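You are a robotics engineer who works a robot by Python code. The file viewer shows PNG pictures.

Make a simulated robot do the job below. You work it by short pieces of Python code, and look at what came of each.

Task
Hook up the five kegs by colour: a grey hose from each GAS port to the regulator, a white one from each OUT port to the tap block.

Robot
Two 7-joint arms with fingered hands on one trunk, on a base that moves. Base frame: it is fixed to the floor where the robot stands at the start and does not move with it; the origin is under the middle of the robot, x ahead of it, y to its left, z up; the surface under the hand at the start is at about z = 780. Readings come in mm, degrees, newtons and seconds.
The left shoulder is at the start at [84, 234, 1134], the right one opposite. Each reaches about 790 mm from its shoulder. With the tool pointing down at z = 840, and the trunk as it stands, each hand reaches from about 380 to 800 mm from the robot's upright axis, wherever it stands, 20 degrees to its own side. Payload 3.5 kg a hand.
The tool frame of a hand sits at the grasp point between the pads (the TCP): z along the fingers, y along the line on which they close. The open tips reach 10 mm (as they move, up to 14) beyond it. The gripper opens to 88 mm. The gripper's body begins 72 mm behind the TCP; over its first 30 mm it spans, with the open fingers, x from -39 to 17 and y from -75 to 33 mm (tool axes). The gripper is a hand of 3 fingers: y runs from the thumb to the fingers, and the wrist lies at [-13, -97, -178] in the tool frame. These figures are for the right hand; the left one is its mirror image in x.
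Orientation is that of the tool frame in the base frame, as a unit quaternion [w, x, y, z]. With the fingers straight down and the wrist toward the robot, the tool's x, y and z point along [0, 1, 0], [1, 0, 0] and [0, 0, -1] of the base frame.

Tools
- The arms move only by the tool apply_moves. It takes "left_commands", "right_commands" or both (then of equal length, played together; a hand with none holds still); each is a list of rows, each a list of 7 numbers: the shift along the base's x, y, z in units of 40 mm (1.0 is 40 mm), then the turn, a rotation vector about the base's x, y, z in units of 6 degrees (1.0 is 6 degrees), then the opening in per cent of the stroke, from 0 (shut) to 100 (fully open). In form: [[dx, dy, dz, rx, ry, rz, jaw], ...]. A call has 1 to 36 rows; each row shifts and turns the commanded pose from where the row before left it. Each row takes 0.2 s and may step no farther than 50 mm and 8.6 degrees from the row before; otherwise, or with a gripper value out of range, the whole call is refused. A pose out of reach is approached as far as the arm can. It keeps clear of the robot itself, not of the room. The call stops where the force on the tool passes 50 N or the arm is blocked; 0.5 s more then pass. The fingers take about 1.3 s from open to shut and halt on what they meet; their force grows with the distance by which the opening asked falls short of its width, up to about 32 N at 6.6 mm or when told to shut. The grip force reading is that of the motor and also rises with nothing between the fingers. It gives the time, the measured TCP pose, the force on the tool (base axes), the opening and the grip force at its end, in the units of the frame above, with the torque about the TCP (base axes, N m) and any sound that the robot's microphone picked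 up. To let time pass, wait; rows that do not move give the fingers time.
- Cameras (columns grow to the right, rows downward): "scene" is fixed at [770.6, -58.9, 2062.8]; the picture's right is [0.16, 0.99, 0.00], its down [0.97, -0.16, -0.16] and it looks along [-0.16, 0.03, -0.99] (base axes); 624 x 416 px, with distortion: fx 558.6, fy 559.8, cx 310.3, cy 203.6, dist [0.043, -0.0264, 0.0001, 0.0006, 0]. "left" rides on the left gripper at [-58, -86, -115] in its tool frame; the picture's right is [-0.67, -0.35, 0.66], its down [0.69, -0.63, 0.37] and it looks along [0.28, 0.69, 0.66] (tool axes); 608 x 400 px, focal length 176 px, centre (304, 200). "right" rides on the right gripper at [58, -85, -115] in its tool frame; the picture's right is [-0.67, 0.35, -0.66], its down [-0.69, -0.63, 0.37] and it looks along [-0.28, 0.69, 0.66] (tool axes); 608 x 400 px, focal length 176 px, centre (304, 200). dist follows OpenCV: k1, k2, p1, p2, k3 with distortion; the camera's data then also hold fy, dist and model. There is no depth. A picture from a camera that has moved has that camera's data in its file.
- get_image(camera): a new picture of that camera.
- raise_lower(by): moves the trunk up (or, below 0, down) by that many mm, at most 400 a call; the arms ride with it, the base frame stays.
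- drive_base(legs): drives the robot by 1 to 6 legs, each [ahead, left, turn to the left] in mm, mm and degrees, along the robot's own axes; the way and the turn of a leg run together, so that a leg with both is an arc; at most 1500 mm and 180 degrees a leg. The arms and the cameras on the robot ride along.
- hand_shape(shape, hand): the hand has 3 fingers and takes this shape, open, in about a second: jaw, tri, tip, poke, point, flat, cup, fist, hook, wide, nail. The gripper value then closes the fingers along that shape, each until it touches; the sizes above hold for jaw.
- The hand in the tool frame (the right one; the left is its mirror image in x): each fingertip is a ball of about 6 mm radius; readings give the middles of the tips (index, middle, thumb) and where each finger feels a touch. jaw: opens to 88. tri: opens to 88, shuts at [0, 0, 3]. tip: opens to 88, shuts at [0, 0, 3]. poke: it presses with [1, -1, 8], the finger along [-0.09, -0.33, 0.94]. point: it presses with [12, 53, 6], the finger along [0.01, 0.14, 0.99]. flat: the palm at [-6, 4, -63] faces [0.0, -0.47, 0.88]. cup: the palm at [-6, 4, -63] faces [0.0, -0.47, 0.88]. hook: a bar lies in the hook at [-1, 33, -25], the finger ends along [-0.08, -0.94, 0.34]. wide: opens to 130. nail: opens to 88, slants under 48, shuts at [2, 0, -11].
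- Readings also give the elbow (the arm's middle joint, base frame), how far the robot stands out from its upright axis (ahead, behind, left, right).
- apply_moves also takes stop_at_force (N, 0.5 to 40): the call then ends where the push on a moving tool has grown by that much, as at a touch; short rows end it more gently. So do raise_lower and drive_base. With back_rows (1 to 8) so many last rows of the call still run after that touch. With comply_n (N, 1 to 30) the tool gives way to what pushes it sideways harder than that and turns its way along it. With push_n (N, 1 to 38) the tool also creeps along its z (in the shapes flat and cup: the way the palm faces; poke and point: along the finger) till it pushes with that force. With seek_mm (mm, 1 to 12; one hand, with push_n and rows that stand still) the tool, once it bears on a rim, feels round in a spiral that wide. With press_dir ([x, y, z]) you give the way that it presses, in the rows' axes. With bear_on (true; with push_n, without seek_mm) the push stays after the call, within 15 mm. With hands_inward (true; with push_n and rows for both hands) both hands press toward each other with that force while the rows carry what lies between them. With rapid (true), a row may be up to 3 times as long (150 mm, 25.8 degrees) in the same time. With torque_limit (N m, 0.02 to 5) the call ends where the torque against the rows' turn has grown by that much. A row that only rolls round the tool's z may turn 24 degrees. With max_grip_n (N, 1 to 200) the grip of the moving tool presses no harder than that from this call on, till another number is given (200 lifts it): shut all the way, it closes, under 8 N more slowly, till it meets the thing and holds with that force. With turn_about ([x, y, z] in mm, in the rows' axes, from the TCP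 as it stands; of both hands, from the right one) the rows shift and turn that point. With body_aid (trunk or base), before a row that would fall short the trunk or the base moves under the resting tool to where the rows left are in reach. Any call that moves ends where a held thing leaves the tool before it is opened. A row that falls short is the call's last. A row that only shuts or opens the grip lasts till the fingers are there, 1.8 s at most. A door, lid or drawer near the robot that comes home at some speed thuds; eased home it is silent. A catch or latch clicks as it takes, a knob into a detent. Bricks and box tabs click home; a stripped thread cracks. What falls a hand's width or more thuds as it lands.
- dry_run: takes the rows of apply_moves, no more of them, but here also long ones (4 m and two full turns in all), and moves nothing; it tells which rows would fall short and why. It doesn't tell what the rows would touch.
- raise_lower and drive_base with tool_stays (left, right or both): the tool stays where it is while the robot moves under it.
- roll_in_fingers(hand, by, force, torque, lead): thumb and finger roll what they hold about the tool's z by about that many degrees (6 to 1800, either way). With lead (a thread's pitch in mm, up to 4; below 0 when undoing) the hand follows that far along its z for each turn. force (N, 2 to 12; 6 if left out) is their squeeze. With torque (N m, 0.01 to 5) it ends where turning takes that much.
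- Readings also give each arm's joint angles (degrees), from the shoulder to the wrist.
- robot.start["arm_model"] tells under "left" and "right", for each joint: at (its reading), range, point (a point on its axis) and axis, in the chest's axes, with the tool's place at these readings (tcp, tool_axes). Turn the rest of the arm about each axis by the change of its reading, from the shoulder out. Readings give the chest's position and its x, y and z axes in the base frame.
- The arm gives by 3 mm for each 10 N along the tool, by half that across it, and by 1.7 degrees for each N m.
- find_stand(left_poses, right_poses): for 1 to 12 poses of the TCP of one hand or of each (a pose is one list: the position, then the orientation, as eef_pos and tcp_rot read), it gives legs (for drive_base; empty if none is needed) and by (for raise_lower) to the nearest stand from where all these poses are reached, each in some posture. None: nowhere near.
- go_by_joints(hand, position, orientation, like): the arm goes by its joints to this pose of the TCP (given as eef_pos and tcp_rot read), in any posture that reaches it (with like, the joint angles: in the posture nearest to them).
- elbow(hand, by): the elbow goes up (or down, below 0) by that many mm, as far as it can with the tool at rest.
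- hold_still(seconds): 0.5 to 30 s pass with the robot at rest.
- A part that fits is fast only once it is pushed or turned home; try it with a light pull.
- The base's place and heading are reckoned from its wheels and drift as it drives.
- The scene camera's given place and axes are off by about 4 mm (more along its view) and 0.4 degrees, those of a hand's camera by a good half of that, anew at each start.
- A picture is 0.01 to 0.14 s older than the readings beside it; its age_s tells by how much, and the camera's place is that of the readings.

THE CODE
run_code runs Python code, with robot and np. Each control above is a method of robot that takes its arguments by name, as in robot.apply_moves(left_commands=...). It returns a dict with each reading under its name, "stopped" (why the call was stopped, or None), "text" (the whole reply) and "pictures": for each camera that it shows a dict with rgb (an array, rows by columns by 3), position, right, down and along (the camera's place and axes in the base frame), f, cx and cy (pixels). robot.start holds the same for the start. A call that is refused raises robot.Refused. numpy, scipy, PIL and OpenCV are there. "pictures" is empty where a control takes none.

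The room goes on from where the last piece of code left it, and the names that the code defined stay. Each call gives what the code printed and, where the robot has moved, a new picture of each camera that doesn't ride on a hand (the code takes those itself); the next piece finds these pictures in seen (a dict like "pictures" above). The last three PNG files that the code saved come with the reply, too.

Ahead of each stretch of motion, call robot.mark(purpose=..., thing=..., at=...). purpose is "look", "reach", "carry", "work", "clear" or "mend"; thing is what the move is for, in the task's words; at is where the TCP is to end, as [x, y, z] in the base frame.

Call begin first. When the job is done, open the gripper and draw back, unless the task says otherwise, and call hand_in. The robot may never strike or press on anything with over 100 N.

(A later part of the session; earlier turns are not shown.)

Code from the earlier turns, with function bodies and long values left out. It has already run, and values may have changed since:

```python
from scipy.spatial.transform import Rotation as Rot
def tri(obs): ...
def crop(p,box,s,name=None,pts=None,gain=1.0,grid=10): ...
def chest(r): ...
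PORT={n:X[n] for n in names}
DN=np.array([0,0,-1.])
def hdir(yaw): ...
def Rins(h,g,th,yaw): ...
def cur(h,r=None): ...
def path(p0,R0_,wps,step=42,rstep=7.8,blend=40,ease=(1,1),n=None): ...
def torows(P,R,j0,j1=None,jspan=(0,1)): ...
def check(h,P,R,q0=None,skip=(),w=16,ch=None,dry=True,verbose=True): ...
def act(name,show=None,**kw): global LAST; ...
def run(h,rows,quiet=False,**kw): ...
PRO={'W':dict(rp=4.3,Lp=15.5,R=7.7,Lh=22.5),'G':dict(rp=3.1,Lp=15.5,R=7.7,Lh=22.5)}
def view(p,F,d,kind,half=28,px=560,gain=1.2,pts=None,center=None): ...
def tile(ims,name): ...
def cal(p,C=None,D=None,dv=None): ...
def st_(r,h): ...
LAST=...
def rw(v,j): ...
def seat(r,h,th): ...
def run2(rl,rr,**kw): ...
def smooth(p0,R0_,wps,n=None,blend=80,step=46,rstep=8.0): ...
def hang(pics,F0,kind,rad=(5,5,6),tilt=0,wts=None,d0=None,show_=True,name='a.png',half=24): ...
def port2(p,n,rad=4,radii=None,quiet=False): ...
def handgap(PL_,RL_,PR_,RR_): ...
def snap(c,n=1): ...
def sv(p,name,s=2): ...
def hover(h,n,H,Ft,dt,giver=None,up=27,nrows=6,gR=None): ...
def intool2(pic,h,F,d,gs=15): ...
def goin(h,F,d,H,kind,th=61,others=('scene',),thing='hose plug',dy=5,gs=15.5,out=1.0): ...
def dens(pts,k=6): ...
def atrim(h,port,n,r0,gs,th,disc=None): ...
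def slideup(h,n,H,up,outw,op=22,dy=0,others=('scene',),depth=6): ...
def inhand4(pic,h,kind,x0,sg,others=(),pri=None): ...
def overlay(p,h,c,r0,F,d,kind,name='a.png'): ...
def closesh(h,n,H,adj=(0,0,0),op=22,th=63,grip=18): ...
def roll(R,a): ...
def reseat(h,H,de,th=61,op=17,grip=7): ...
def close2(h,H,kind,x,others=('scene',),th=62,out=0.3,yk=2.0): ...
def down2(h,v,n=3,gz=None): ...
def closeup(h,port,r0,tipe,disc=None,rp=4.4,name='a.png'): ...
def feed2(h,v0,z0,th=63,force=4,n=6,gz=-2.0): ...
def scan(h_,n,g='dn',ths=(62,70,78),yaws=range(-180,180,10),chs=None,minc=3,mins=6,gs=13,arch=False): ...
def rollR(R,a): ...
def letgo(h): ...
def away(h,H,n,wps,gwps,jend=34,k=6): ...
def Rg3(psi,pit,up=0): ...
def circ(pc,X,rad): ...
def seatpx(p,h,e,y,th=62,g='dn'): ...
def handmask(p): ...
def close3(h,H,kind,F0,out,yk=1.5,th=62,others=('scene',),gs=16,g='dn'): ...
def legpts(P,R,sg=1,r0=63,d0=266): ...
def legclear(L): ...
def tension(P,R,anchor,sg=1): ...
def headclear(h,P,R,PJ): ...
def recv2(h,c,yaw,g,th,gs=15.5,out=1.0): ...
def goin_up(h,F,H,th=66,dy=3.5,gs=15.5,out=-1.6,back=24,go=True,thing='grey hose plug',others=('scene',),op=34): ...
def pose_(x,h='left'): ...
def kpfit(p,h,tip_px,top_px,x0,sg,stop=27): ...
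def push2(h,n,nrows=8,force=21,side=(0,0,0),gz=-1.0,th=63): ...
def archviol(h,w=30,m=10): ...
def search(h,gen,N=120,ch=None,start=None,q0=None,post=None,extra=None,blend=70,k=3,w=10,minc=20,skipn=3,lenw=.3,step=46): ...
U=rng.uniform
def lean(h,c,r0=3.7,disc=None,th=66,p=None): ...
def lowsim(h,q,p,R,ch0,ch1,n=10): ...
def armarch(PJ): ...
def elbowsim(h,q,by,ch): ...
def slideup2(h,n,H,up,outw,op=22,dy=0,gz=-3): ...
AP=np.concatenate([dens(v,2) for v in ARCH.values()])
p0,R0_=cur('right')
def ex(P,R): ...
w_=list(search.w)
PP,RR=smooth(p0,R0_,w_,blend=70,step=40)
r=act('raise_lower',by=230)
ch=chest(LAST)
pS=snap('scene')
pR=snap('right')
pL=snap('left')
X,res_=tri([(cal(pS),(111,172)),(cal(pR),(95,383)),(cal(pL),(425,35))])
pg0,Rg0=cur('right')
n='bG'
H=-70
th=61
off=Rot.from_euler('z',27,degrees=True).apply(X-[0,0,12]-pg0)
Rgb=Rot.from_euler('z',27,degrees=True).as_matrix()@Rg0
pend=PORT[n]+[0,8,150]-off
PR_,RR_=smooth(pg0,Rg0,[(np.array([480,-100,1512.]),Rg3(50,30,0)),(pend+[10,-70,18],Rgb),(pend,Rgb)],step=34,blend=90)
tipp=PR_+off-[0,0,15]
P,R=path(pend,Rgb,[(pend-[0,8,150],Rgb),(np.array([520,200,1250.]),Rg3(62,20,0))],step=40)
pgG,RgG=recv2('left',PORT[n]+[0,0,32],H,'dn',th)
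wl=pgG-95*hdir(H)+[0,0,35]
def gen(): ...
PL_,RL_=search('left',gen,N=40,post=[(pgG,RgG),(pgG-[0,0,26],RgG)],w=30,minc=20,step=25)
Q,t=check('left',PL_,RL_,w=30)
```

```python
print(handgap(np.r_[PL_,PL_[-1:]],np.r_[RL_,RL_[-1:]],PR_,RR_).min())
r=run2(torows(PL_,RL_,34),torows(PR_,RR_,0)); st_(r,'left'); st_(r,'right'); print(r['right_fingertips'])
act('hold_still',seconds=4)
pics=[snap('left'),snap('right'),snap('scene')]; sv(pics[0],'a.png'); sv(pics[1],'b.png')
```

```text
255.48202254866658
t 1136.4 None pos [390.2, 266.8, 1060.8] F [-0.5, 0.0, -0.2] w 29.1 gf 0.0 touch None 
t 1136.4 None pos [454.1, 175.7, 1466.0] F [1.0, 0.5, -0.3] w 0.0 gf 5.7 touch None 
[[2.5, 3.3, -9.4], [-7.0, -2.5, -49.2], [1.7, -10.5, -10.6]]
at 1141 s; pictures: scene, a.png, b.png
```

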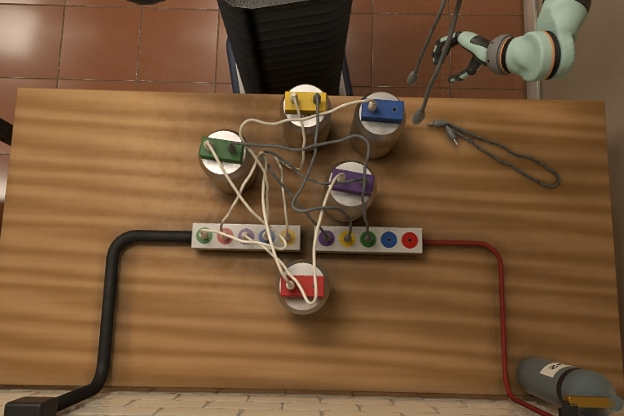

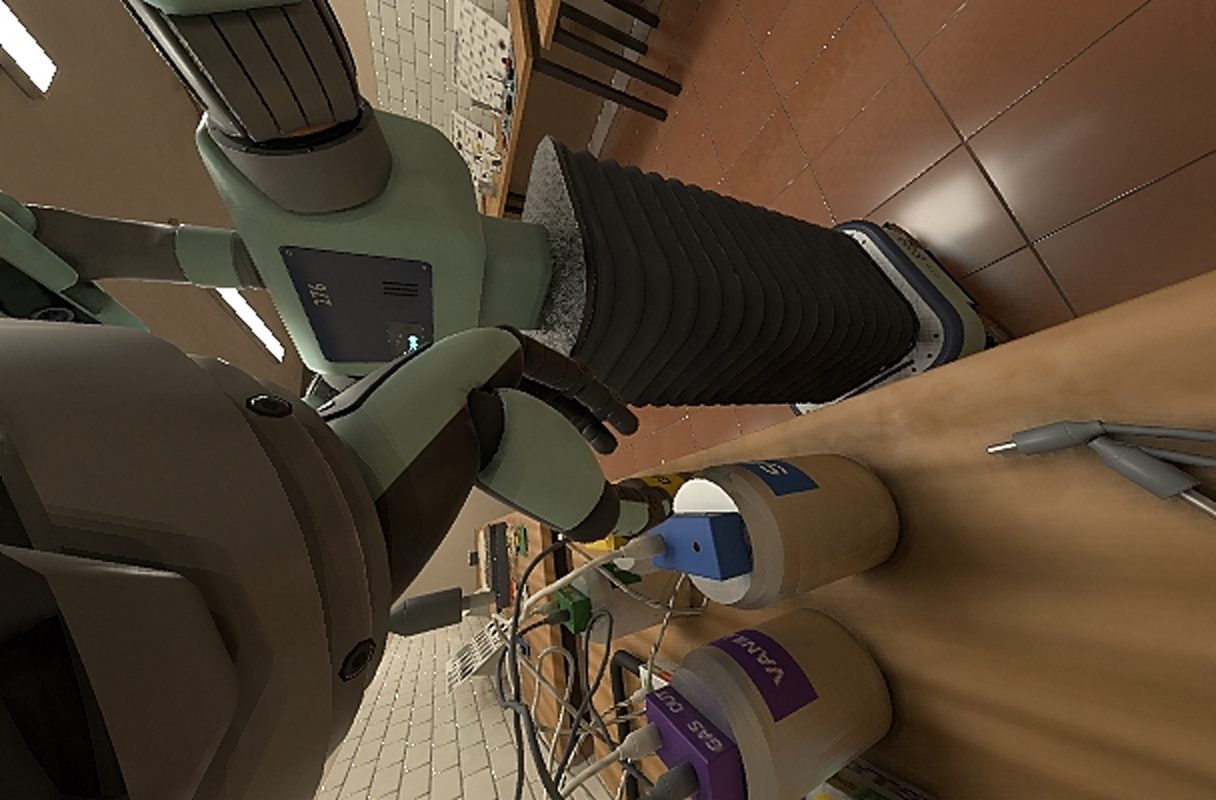

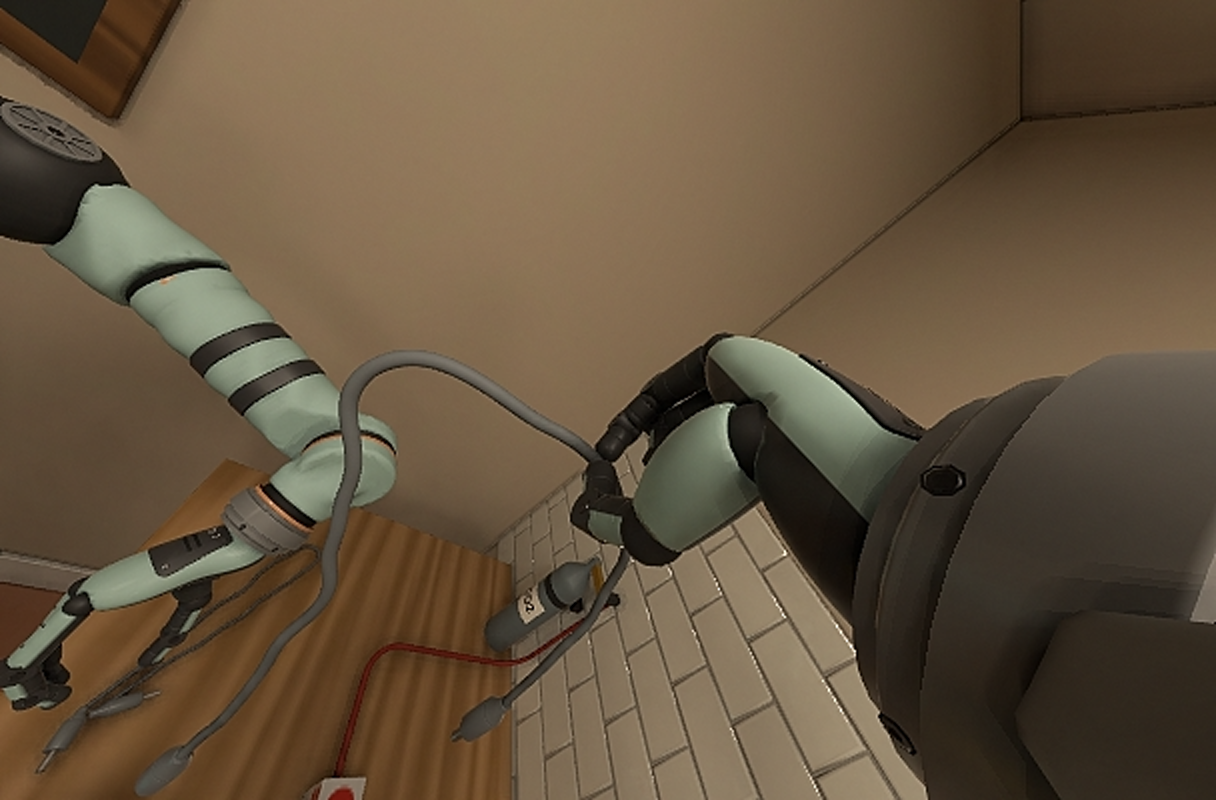

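```python
X,res_=tri([(cal(pics[0]),(215,305)),(cal(pics[1]),(81,385)),(cal(pics[2]),(412,78))]); print(X.round(),res_)
Fs=[]; Fc=X-[0,0,12]
for i in range(6):
    act('hold_still',seconds=0.6); pics=[snap('left'),snap('right'),snap('scene')]; F3,d3=hang(pics,Fc,'G',rad=(12,12,6),wts=[1,.6,.6]); Fs.append(F3)
print(np.mean(Fs,0).round(1),np.ptp(Fs,axis=0).round(1)); tile([view(p,F3,DN,'G') for p in pics],'a.png'); print(port2(pics[0],'bG'),PORT['bG'])
```

```text
[ 426.  179. 1138.] [array([0.6, 1.7]), array([-0.6,  0.9]), array([ 0.3, -1. ])]
front [ 424.9  180.4 1125.8] d [0.0, 0.0, -1.0] scores [0.44, 0.36, 0.3]
front [ 425.4  180.2 1125.8] d [0.0, 0.0, -1.0] scores [0.44, 0.36, 0.29]
front [ 425.4  180.3 1125.8] d [0.0, 0.0, -1.0] scores [0.45, 0.34, 0.29]
front [ 425.1  180.3 1125.8] d [0.0, 0.0, -1.0] scores [0.45, 0.37, 0.3]
front [ 425.5  180.3 1125.2] d [0.0, 0.0, -1.0] scores [0.43, 0.36, 0.29]
front [ 425.2  180.5 1125.4] d [0.0, 0.0, -1.0] scores [0.45, 0.36, 0.29]
[ 425.2  180.3 1125.7] [0.7 0.3 0.6]
port bG off [-0.9  1.3] radii [3.3] score 0.48
[424.3 174.1 973.9] [425.1 172.8 973.9]
at 1145 s; pictures: scene, a.png
```

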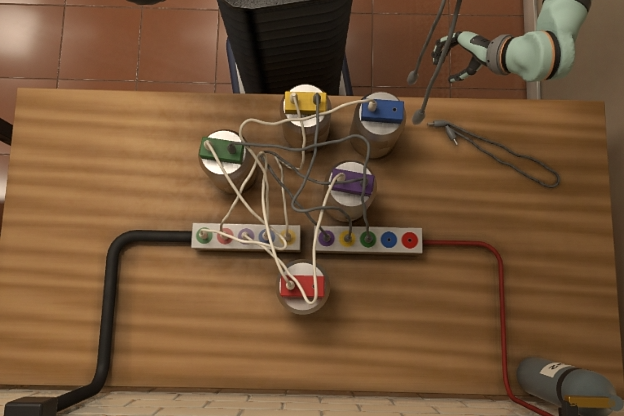

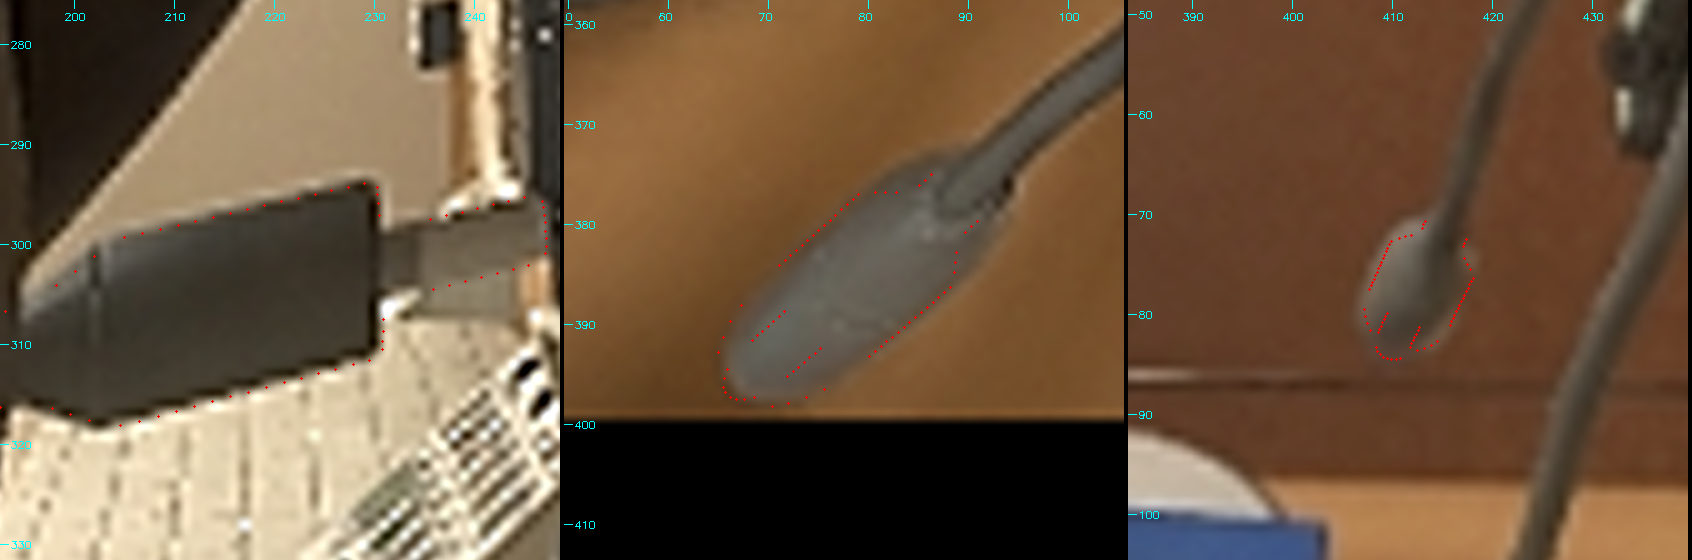

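```python
PRO['G']['Lp']=13.5; PORT['bG']=np.array([424.7,173.4,973.9]); F=np.mean(Fs,0); Fn=PORT['bG']+[0,0,30]; pg0,Rg0=cur('right'); PR_,RR_=smooth(pg0,Rg0,[(pg0+Fn-F,Rg0)],n=18); check('right',PR_,RR_,w=4)
pgG,RgG=recv2('left',Fn,H,'dn',th); pre=pgG-42*hdir(H)+[0,0,12]; p0,R0_=cur('left'); PL_,RL_=smooth(p0,R0_,[(pre,RgG)],n=18); check('left',PL_,RL_,w=30); print(handgap(PL_,RL_,PR_,RR_).min())
robot.mark(purpose='reach',thing='grey hose plug for the blue keg GAS port',at=[float(v) for v in pgG])
r=run2(torows(PL_,RL_,34),torows(PR_,RR_,0)); st_(r,'left'); st_(r,'right')
Fs=[]
for i in range(3):
    act('hold_still',seconds=0.6); pics=[snap('left'),snap('right'),snap('scene')]; F3,d3=hang(pics,Fn,'G',rad=(8,8,5),wts=[1,.6,.6]); Fs.append(F3)
F=np.mean(Fs,0); print(F.round(1),np.ptp(Fs,axis=0).round(1)); tile([view(p,F3,DN,'G') for p in pics],'a.png'); print(port2(pics[0],'bG'))
```

```text
rows 18 hand clear (315.0, 'plugbO', [2.0, -17.0, -16.0]) at 18 | sim err 0 margin 47 arm clear 78@0 minJ6 63 end [ 99.  28. -48.  90.  88. -63.  45.] elbow [ 342. -244. 1323.]
  dry: every row is in reach
rows 18 hand clear (74.5, 'kegb', [-2.0, -26.0, -16.0]) at 18 | sim err 0 margin 48 arm clear 170@17 minJ6 101 end [ 66.  69. -66.  94. -78. 101.  11.] elbow [ 235.  471. 1237.]
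  dry: every row is in reach
155.28512098704482
t 1148.4 None pos [410.3, 213.7, 1035.1] F [-0.1, 0.2, -0.2] w 29.1 gf 0.0 touch None 
t 1148.4 None pos [454.7, 168.5, 1344.7] F [0.0, -0.5, -1.2] w 0.0 gf 5.0 touch None 
front [ 426.4  173.9 1004.5] d [0.0, 0.0, -1.0] scores [0.28, 0.38, 0.34]
front [ 426.4  173.7 1004.5] d [0.0, 0.0, -1.0] scores [0.27, 0.35, 0.33]
front [ 426.2  173.8 1004.6] d [0.0, 0.0, -1.0] scores [0.29, 0.35, 0.34]
[ 426.3  173.8 1004.5] [0.2 0.2 0.1]
port bG off [-0.6 -0.5] radii [3.3] score 0.48
[424.1 172.9 973.9]
at 1151 s; pictures: scene, a.png
```

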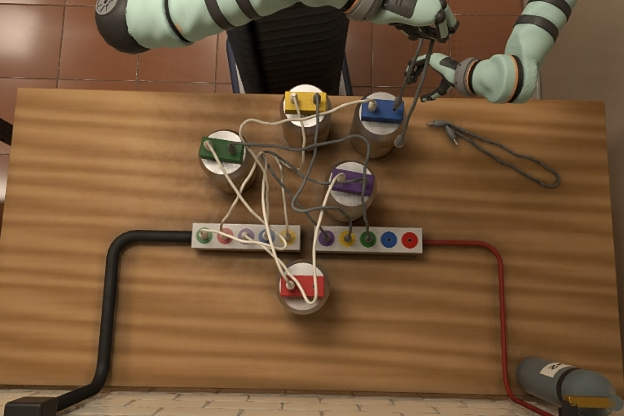

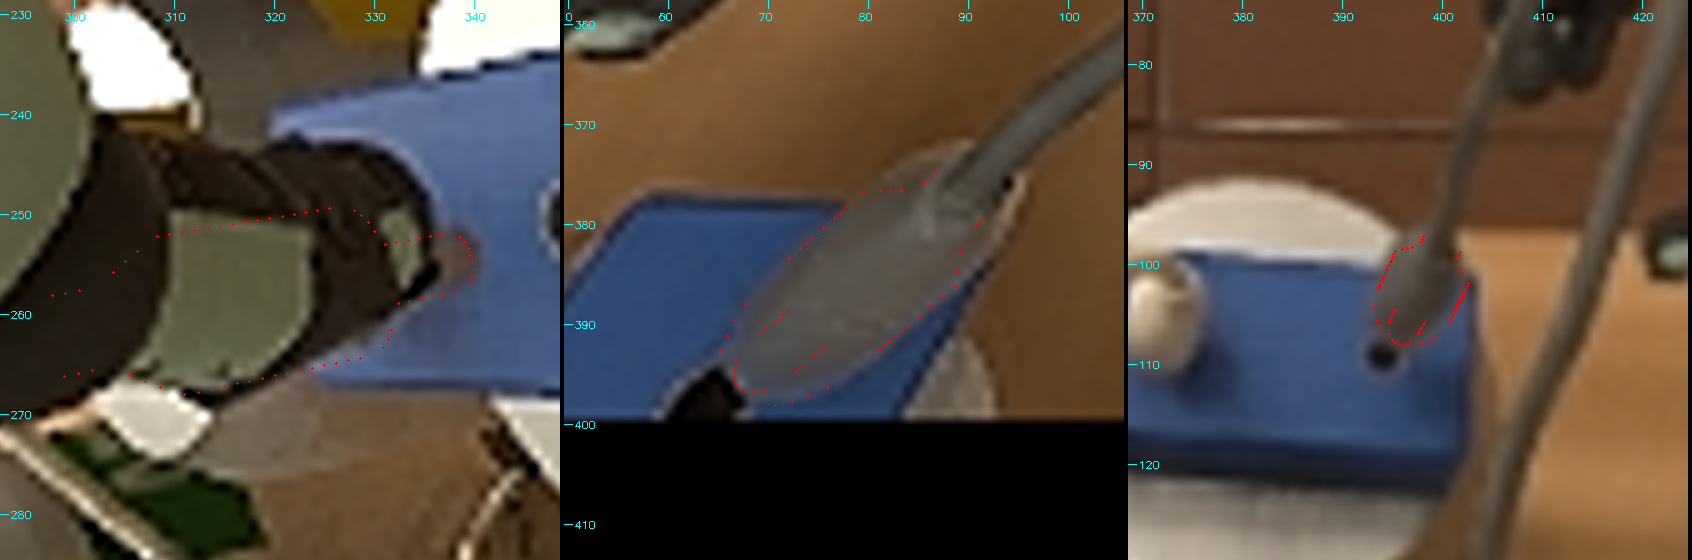

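```python
F2,d2=goin('left',F,DN,H,'G',th=61,others=('right','scene'),thing='grey hose plug for the blue keg GAS port',dy=0.8,out=0.6)
Fs=[]
for i in range(2):
    act('hold_still',seconds=0.55)
    pics=[snap('left',2),snap('right'),snap('scene')]; F3,d3=hang(pics,F,'G',rad=(3,3,2),wts=[1,.5,.6]); Fs.append(F3); intool2(pics[0],'left',F3,DN)
tile([view(p,F3,DN,'G') for p in pics],'a.png'); crop(pics[0],(273,195,363,275),10,'b.png',gain=2.0,grid=5);
```

```text
rows 3 hand clear (32.4, 'plugbO', [10.0, 36.0, -17.0]) at 3 | sim err 0 margin 51 arm clear 163@2 minJ6 98 end [ 67.  62. -67.  90. -79.  98.  15.] elbow [ 261.  446. 1222.]
  dry: every row is in reach
t 1152.2 None pos [425.8, 176.8, 1022.2] F [0.1, 0.1, -0.1] w 29.1 gf 0.0 touch None 
[-0.6  0.8 -0.4]
front [ 426.1  173.9 1005.1] d [0.05, 0.02, -1.0] scores [0.37, 0.34, 0.34]
plug in tool: along 16.2 out 1.0 y 0.2 theta 60.9
plug in tool: along 15.5 out 0.9 y 1.2 theta 60.6
use [15.7  1.   0.9]
front [ 425.6  173.  1004.2] d [0.0, 0.0, -1.0] scores [0.39, 0.28, 0.34]
plug in tool: along 16.5 out 1.8 y 1.2 theta 60.9
front [ 425.1  173.4 1005. ] d [0.0, 0.0, -1.0] scores [0.4, 0.29, 0.33]
plug in tool: along 15.7 out 1.1 y 1.4 theta 60.9
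at 1154 s; pictures: scene, a.png, b.png
```

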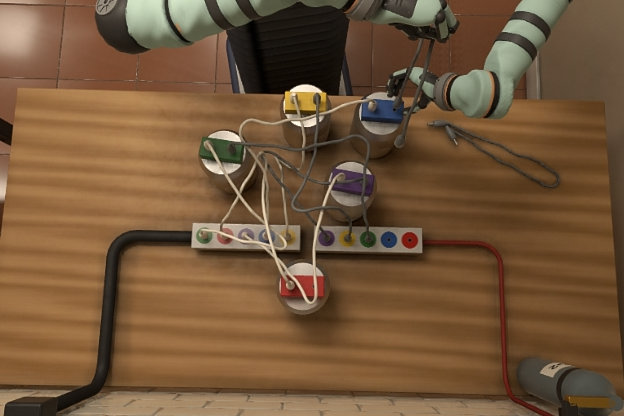

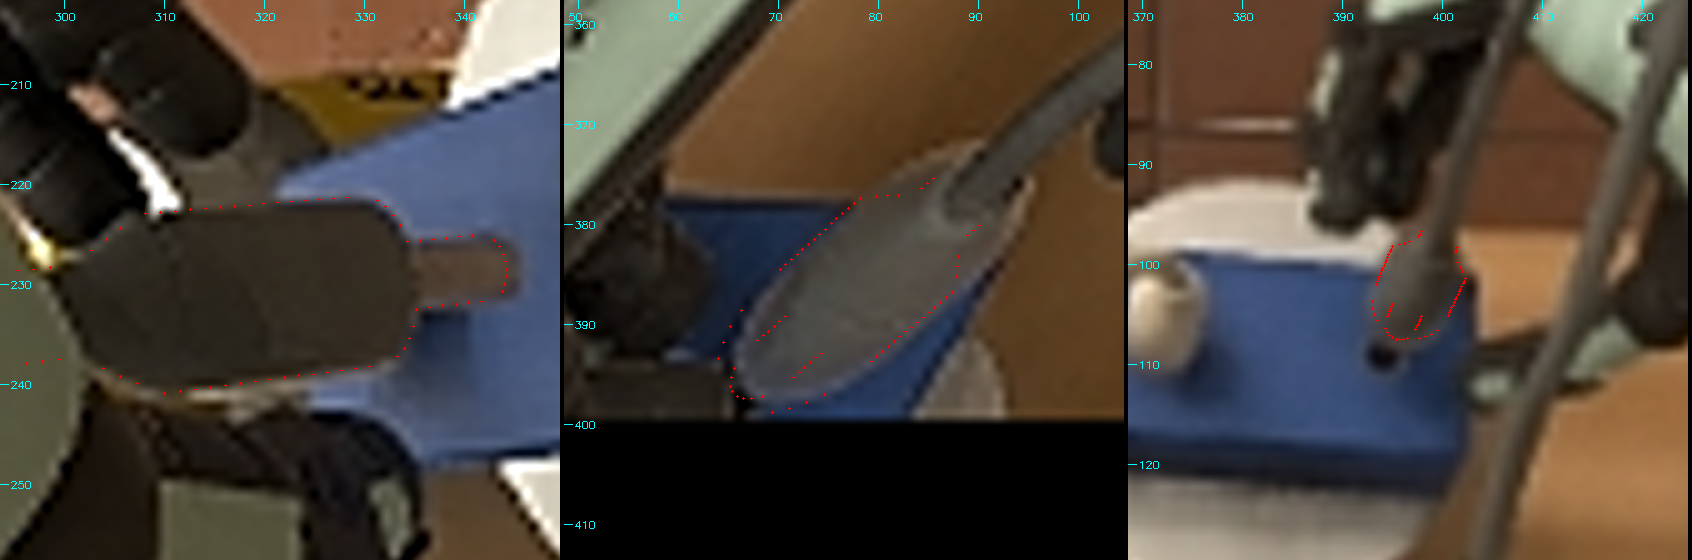

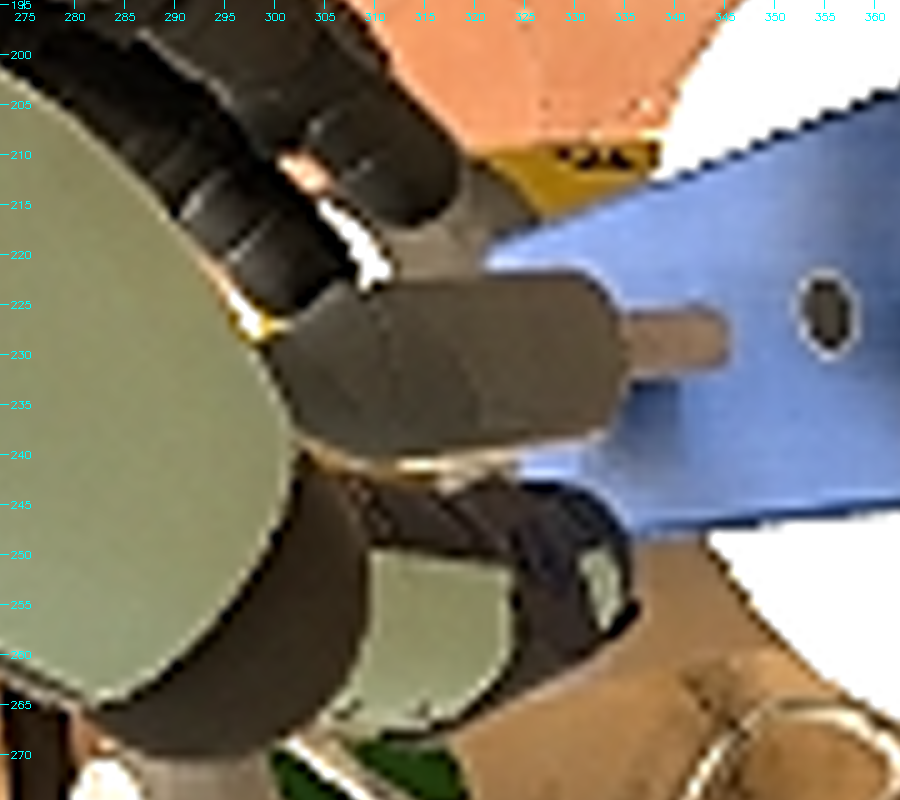

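```python
PRO['G']['Lp']=14.3
r=run('left',[rw(0.5*hdir(H)+0.3*cur('left')[1][:,1],25),rw([0,0,0],19),rw([0,0,0],19)],quiet=True)
r=run('left',[rw([0,0,0],0)],quiet=True,max_grip_n=7); st_(r,'left'); s_=seat(r,'left',61)
pics=[snap('left',3),snap('right',2),snap('scene',2)]
if s_ is not None:
    F,d,Ft,dt=inhand4(pics[0],'left','G',[16,-s_[0]-1.6,s_[1]+.4,62,0],[1.3,.8,.7,5,4],others=pics[1:]); tile([view(p,F,d,'G') for p in pics],'a.png')
crop(pics[0],(273,195,363,275),10,'b.png',gain=2.0,grid=5);
```

```text
t 1156.5 None pos [426.3, 176.4, 1022.0] F [0.1, 0.8, 0.9] w 5.5 gf 7.1 touch [[-4.5, 7.2, 4.5], None, [-1.1, -6.5, 2.3]] 
touch [[-4.5, 7.2, 4.5], None, [-1.1, -6.5, 2.3]] tips [[2.0, 11.9], [-8.9, 4.4], [-2.4, -10.9]]
at 1157 s; pictures: scene, b.png
```

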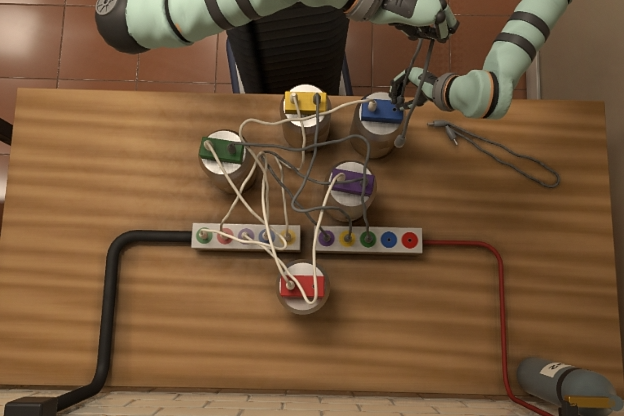

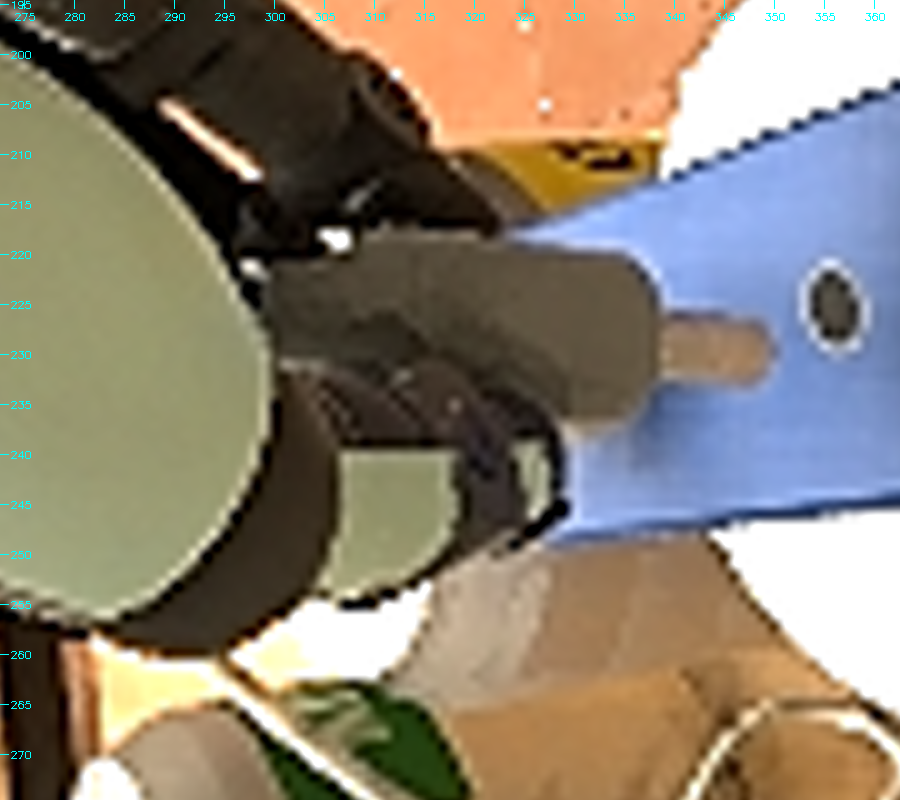

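```python
R0_=cur('left')[1]
r=run('left',[rw([0,0,0],21),rw(-1.3*hdir(H)-0.5*R0_[:,1],21),rw([0,0,0],21),rw([0,0,0],20)],quiet=True); st_(r,'left')
pics=[snap('left',2),snap('right'),snap('scene')]; F3,d3=hang(pics,np.array([425.8,173.7,1004.5]),'G',rad=(3,3,2),wts=[1,.5,.6]); intool2(pics[0],'left',F3,DN); tile([view(p,F3,DN,'G') for p in pics],'a.png')
r=run('left',[rw([0,0,0],0)],quiet=True,max_grip_n=7); st_(r,'left'); s_=seat(r,'left',61)
pics=[snap('left',3),snap('right',2),snap('scene',2)]
if s_ is not None:
    F,d,Ft,dt=inhand4(pics[0],'left','G',[16,-s_[0]-1.6,s_[1]+.4,62,0],[1.3,.8,.7,5,4],others=pics[1:]); tile([view(p,F,d,'G') for p in pics],'c.png')
crop(pics[0],(273,195,363,275),10,'b.png',gain=2.0,grid=5);
```

```text
t 1158.4 None pos [426.0, 176.6, 1022.1] F [0.1, 0.1, 0.0] w 16.2 gf 0.0 touch None 
front [ 426.4  171.  1003.1] d [0.0, 0.0, -1.0] scores [0.21, 0.12, 0.33]
plug in tool: along 17.0 out 3.7 y 1.8 theta 60.8
t 1161.5 None pos [426.0, 176.5, 1022.1] F [0.3, -0.6, -0.1] w 7.3 gf 7.3 touch [[-3.0, 7.5, 3.6], [6.0, 8.6, 2.0], [-0.3, -6.6, 2.6]] 
t 1161.5 gf 7.3 w 7.3 centre [-4.4  0.8] ridges -6.2 0.6 tips y [  8.7  11.4 -10.7]
in hand: along 16.3 out 2.1 y 0.2 theta 67.3 side -3.4 score 0.537 | tip [430.3 170.2 988.8] tilt 7.3
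at 1162 s; pictures: scene, a.png, c.png, b.png
```

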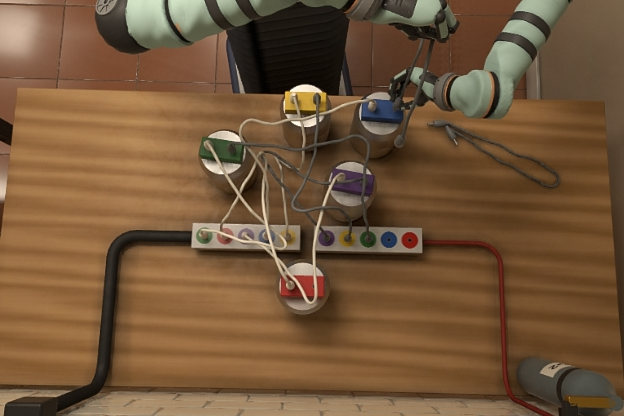

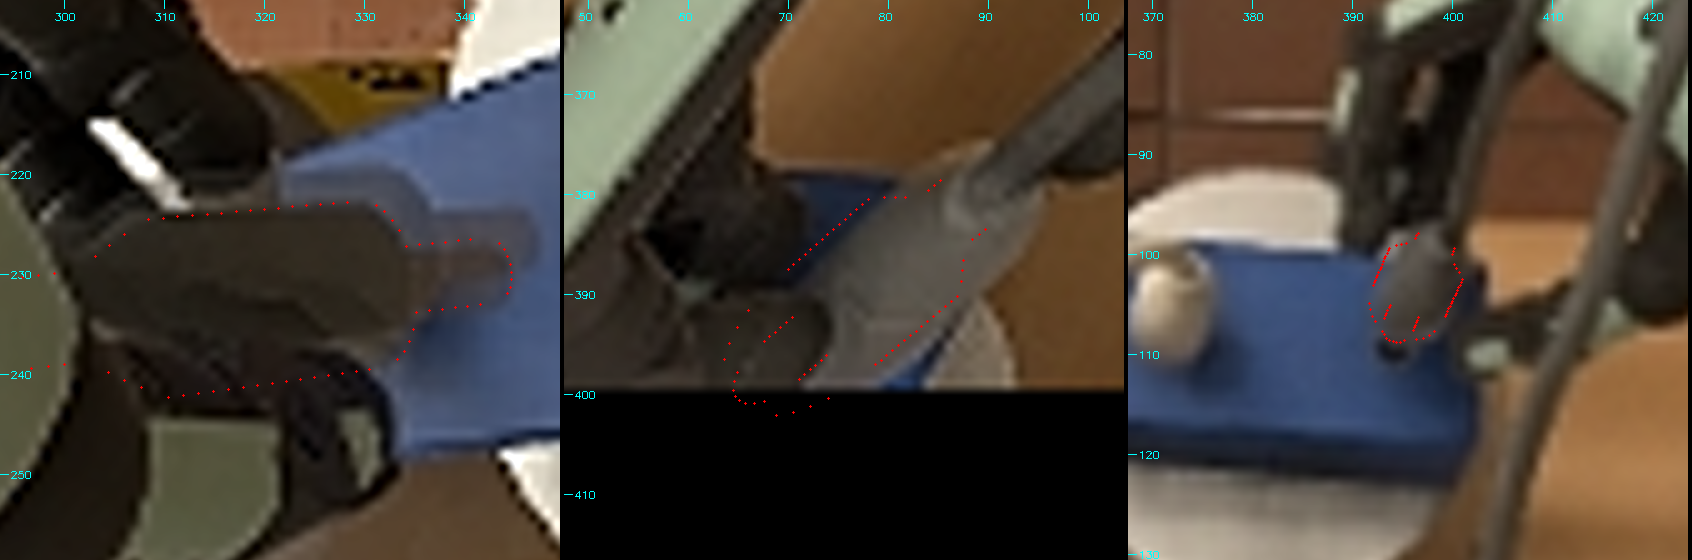

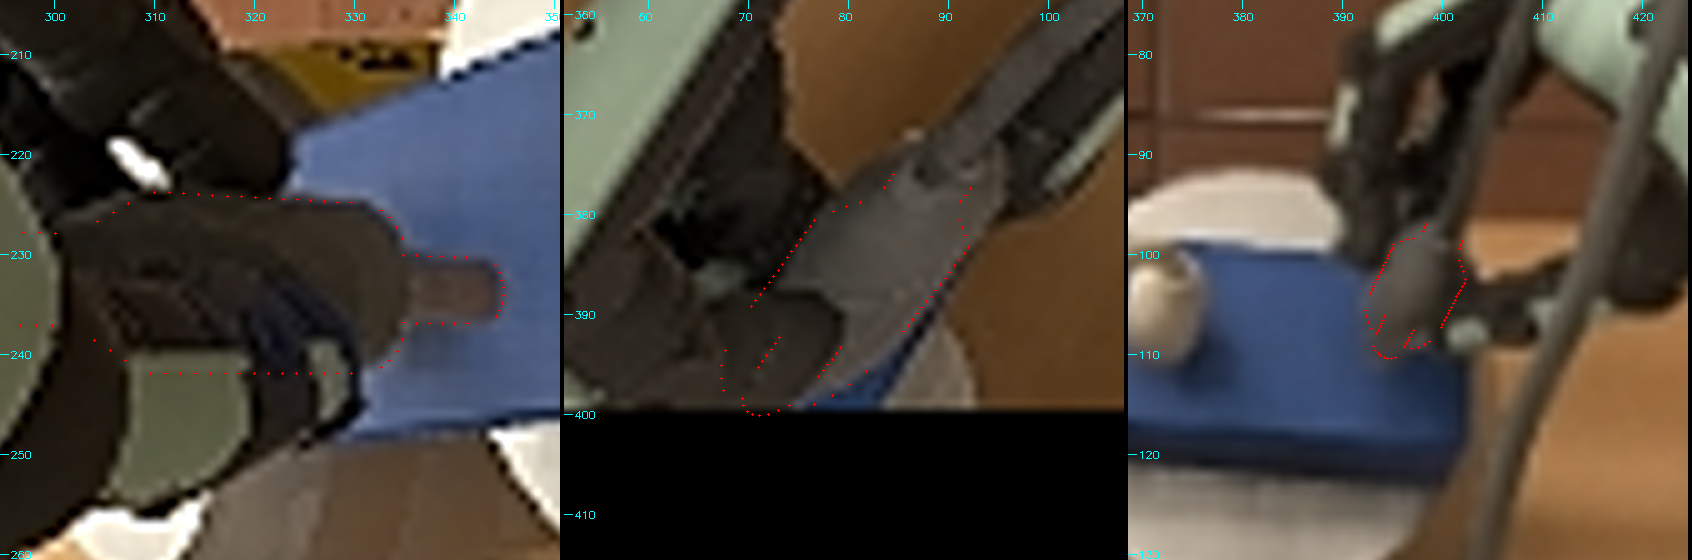

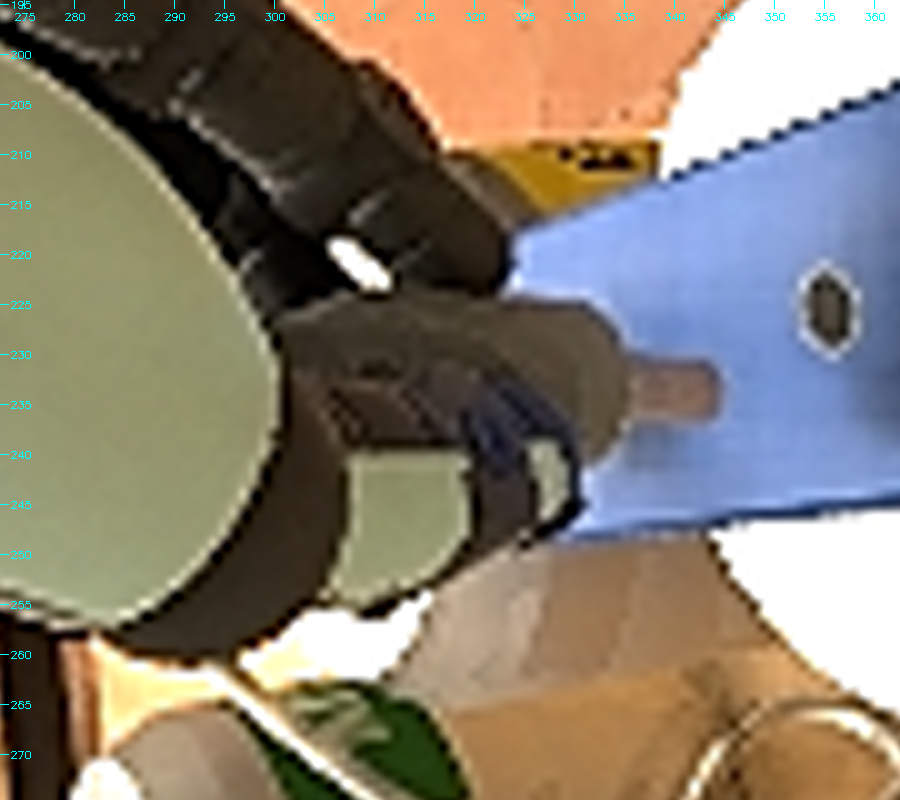

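```python
c=port2(pics[0],'bG'); PORT['bG']=(PORT['bG']+c)/2
r=hover('left','bG',H,Ft,dt,giver=np.array([-1.5,0,-13.3]),up=18.0,nrows=5); s_=seat(r,'left',67)
p=snap('left',3); others=[snap('right',2),snap('scene',2)]
if s_ is not None:
    F,d,Ft,dt=inhand4(p,'left','G',[inhand4.x[0],-s_[0]-1.9,s_[1]+.1,inhand4.x[3],inhand4.x[4]],[.8,.7,.6,3,3],others=others)
tile([view(q,F,d,'G') for q in [p]+others],'b.png'); c=port2(p,'bG')
p,c=closeup('left',c,3.7,F+14.3*d,rp=3.0)
```

```text
port bG off [-0.2  0. ] radii [3.4] score 0.47
t 1162.9 None pos [424.9, 178.0, 1011.6] F [0.4, 0.0, 0.0] w 6.0 gf 7.0 touch [[-3.1, 5.4, 4.0], [7.0, 7.8, 2.8], [0.1, -6.8, 2.8]] 
t 1162.9 gf 7.0 w 6.0 centre [-4.5  0.4] ridges -6.5 1.0 tips y [  8.7   9.9 -10.7]
in hand: along 16.9 out 2.6 y 0.5 theta 68.8 side -3.0 score 0.479 | tip [425.2 173.  976.7] tilt 1.1
port bG off [-0.7 -0.8] radii [3.8] score 0.29
port [423.9 172.8 973.9] tip est - port [1.3 0.3 4. ] hole px [344.8 233. ] tip px [342.2 234.1] above hole px [341.6 232.9] J [[0.28, 0.64, -0.79], [0.97, -0.38, -0.02]]
at 1163 s; pictures: scene, b.png, a.png
```

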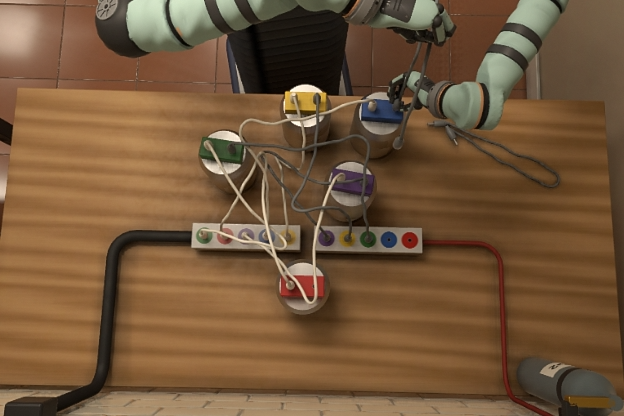

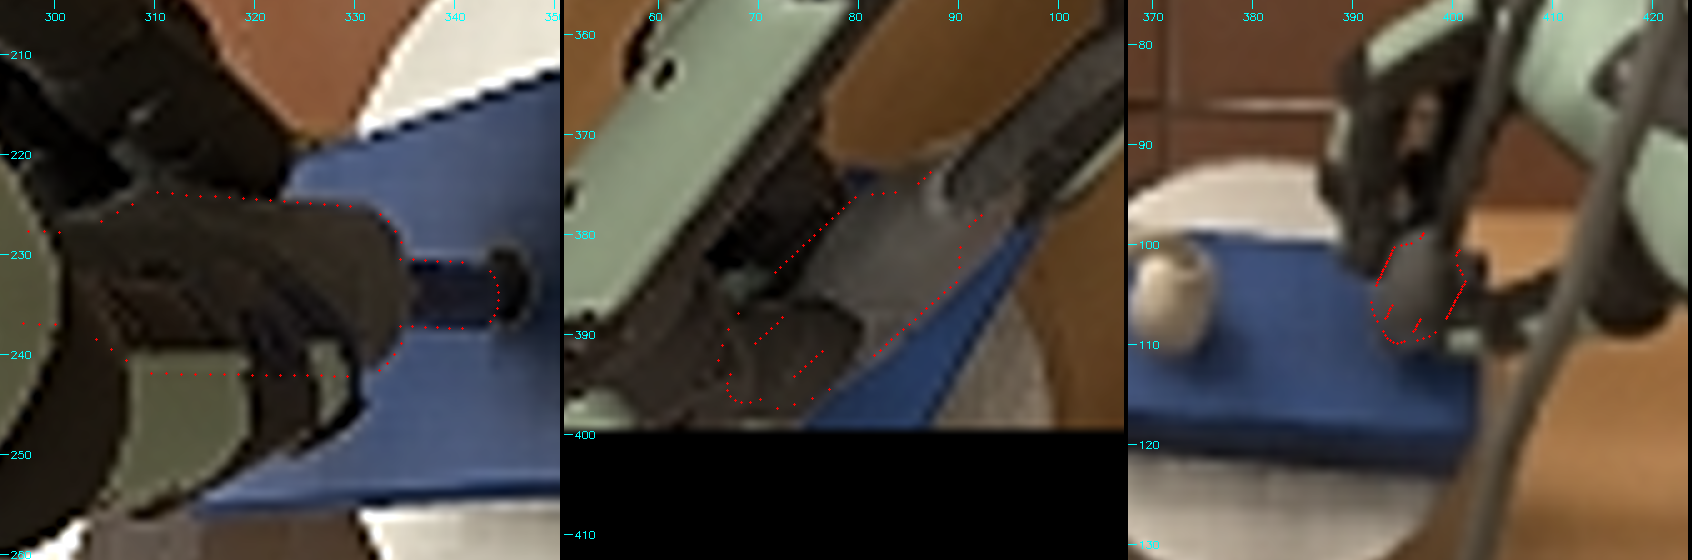

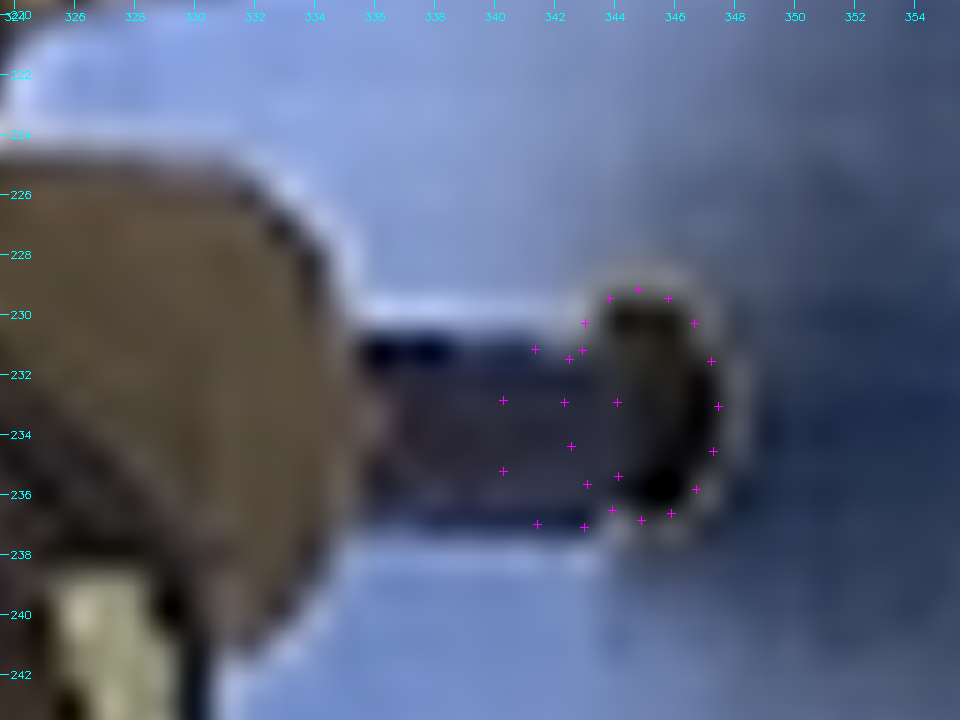

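```python
robot.mark(purpose='work',thing='feed the grey plug into the blue keg GAS port',at=[float(v) for v in cur('left')[0]-[0,0,10]])
z0=cur('left')[0][2]-4.0
dep,p=feed2('left',(-1.2,-0.3),z0,th=68,n=7,gz=-2.2,force=4.5); crop(p,(322,220,356,244),28,'b.png',gain=2.2,grid=2); print(LAST['right_eef_pos'])
```

```text
t 1165.0 stopped in row 6 (left hand): the force on the tool changed by as much as was asked; the commanded pose now lies on the row's line, as far along as the tool got pos [424.4, 177.6, 1002.4] F [0.2, 0.7, -0.1] w 6.3 gf 7.2 touch [[-2.7, 5.3, 5.3], [5.5, 8.2, 2.3], [0.4, -7.0, 3.1]] 
depth 5.2
t 1165.0 gf 7.2 w 6.3 centre [-4.8  0.4] ridges -5.6 1.0 tips y [  8.7  11.3 -10.7]
[454.3, 168.5, 1321.4]
at 1166 s; pictures: scene, a.png, b.png
```

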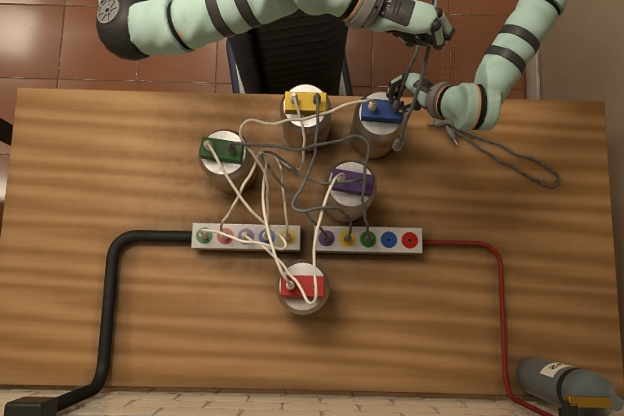

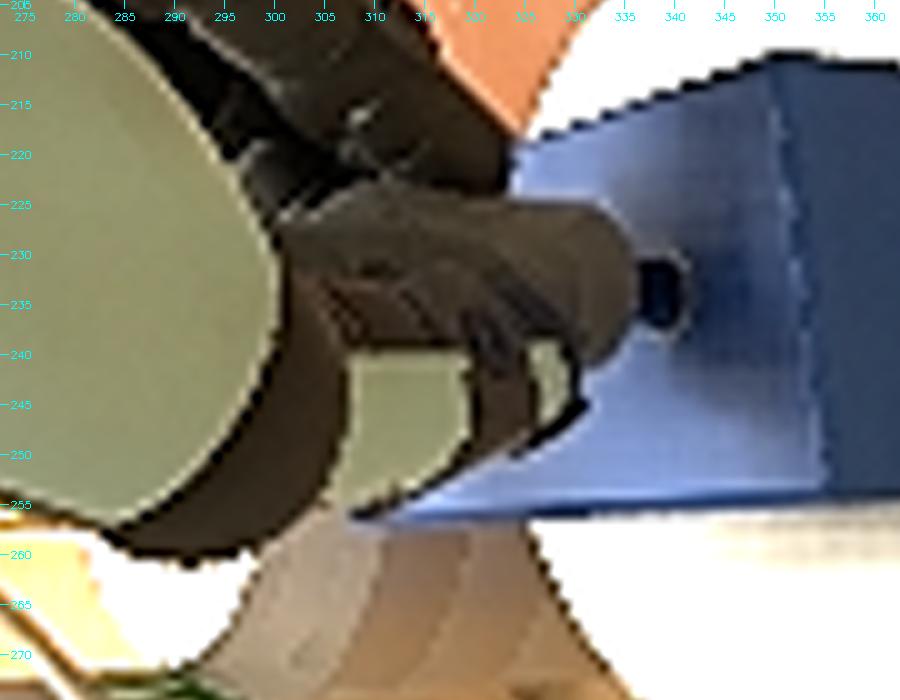

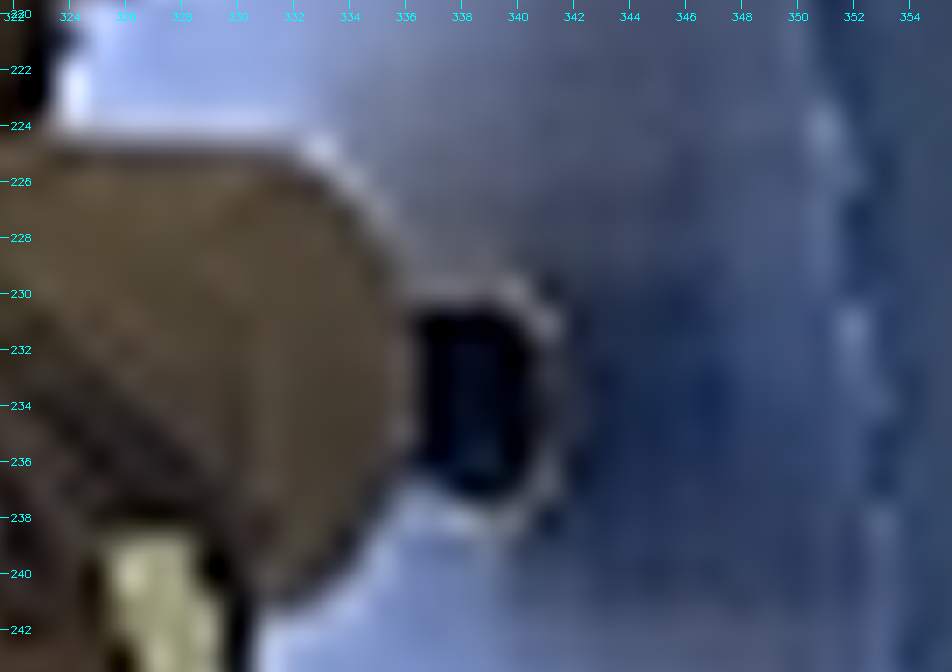

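```python
p=slideup2('left','bG',H,10.3,1.6,op=22,dy=0.3,gz=-1)
pics=[p,snap('right',2),snap('scene',2)]; F2,d2=hang(pics,np.r_[c[:2],c[2]+9],'G',rad=(1.5,1.5,2),tilt=4,wts=[1,.4,.5]); intool2(p,'left',F2,d2,27)
tile([view(q,F2,d2,'G',half=24,gain=1.8) for q in pics],'a.png')
```

```text
t 1168.0 None pos [423.7, 175.1, 1013.6] F [-0.2, 0.4, 0.2] w 17.1 gf 0.1 touch None 
front [424.5 173.2 983.7] d [0.0, -0.03, -1.0] scores [0.31, 0.34, 0.32]
plug in tool: along 26.6 out -0.1 y -0.7 theta 69.5
at 1168 s; pictures: scene, b.png, a.png
```

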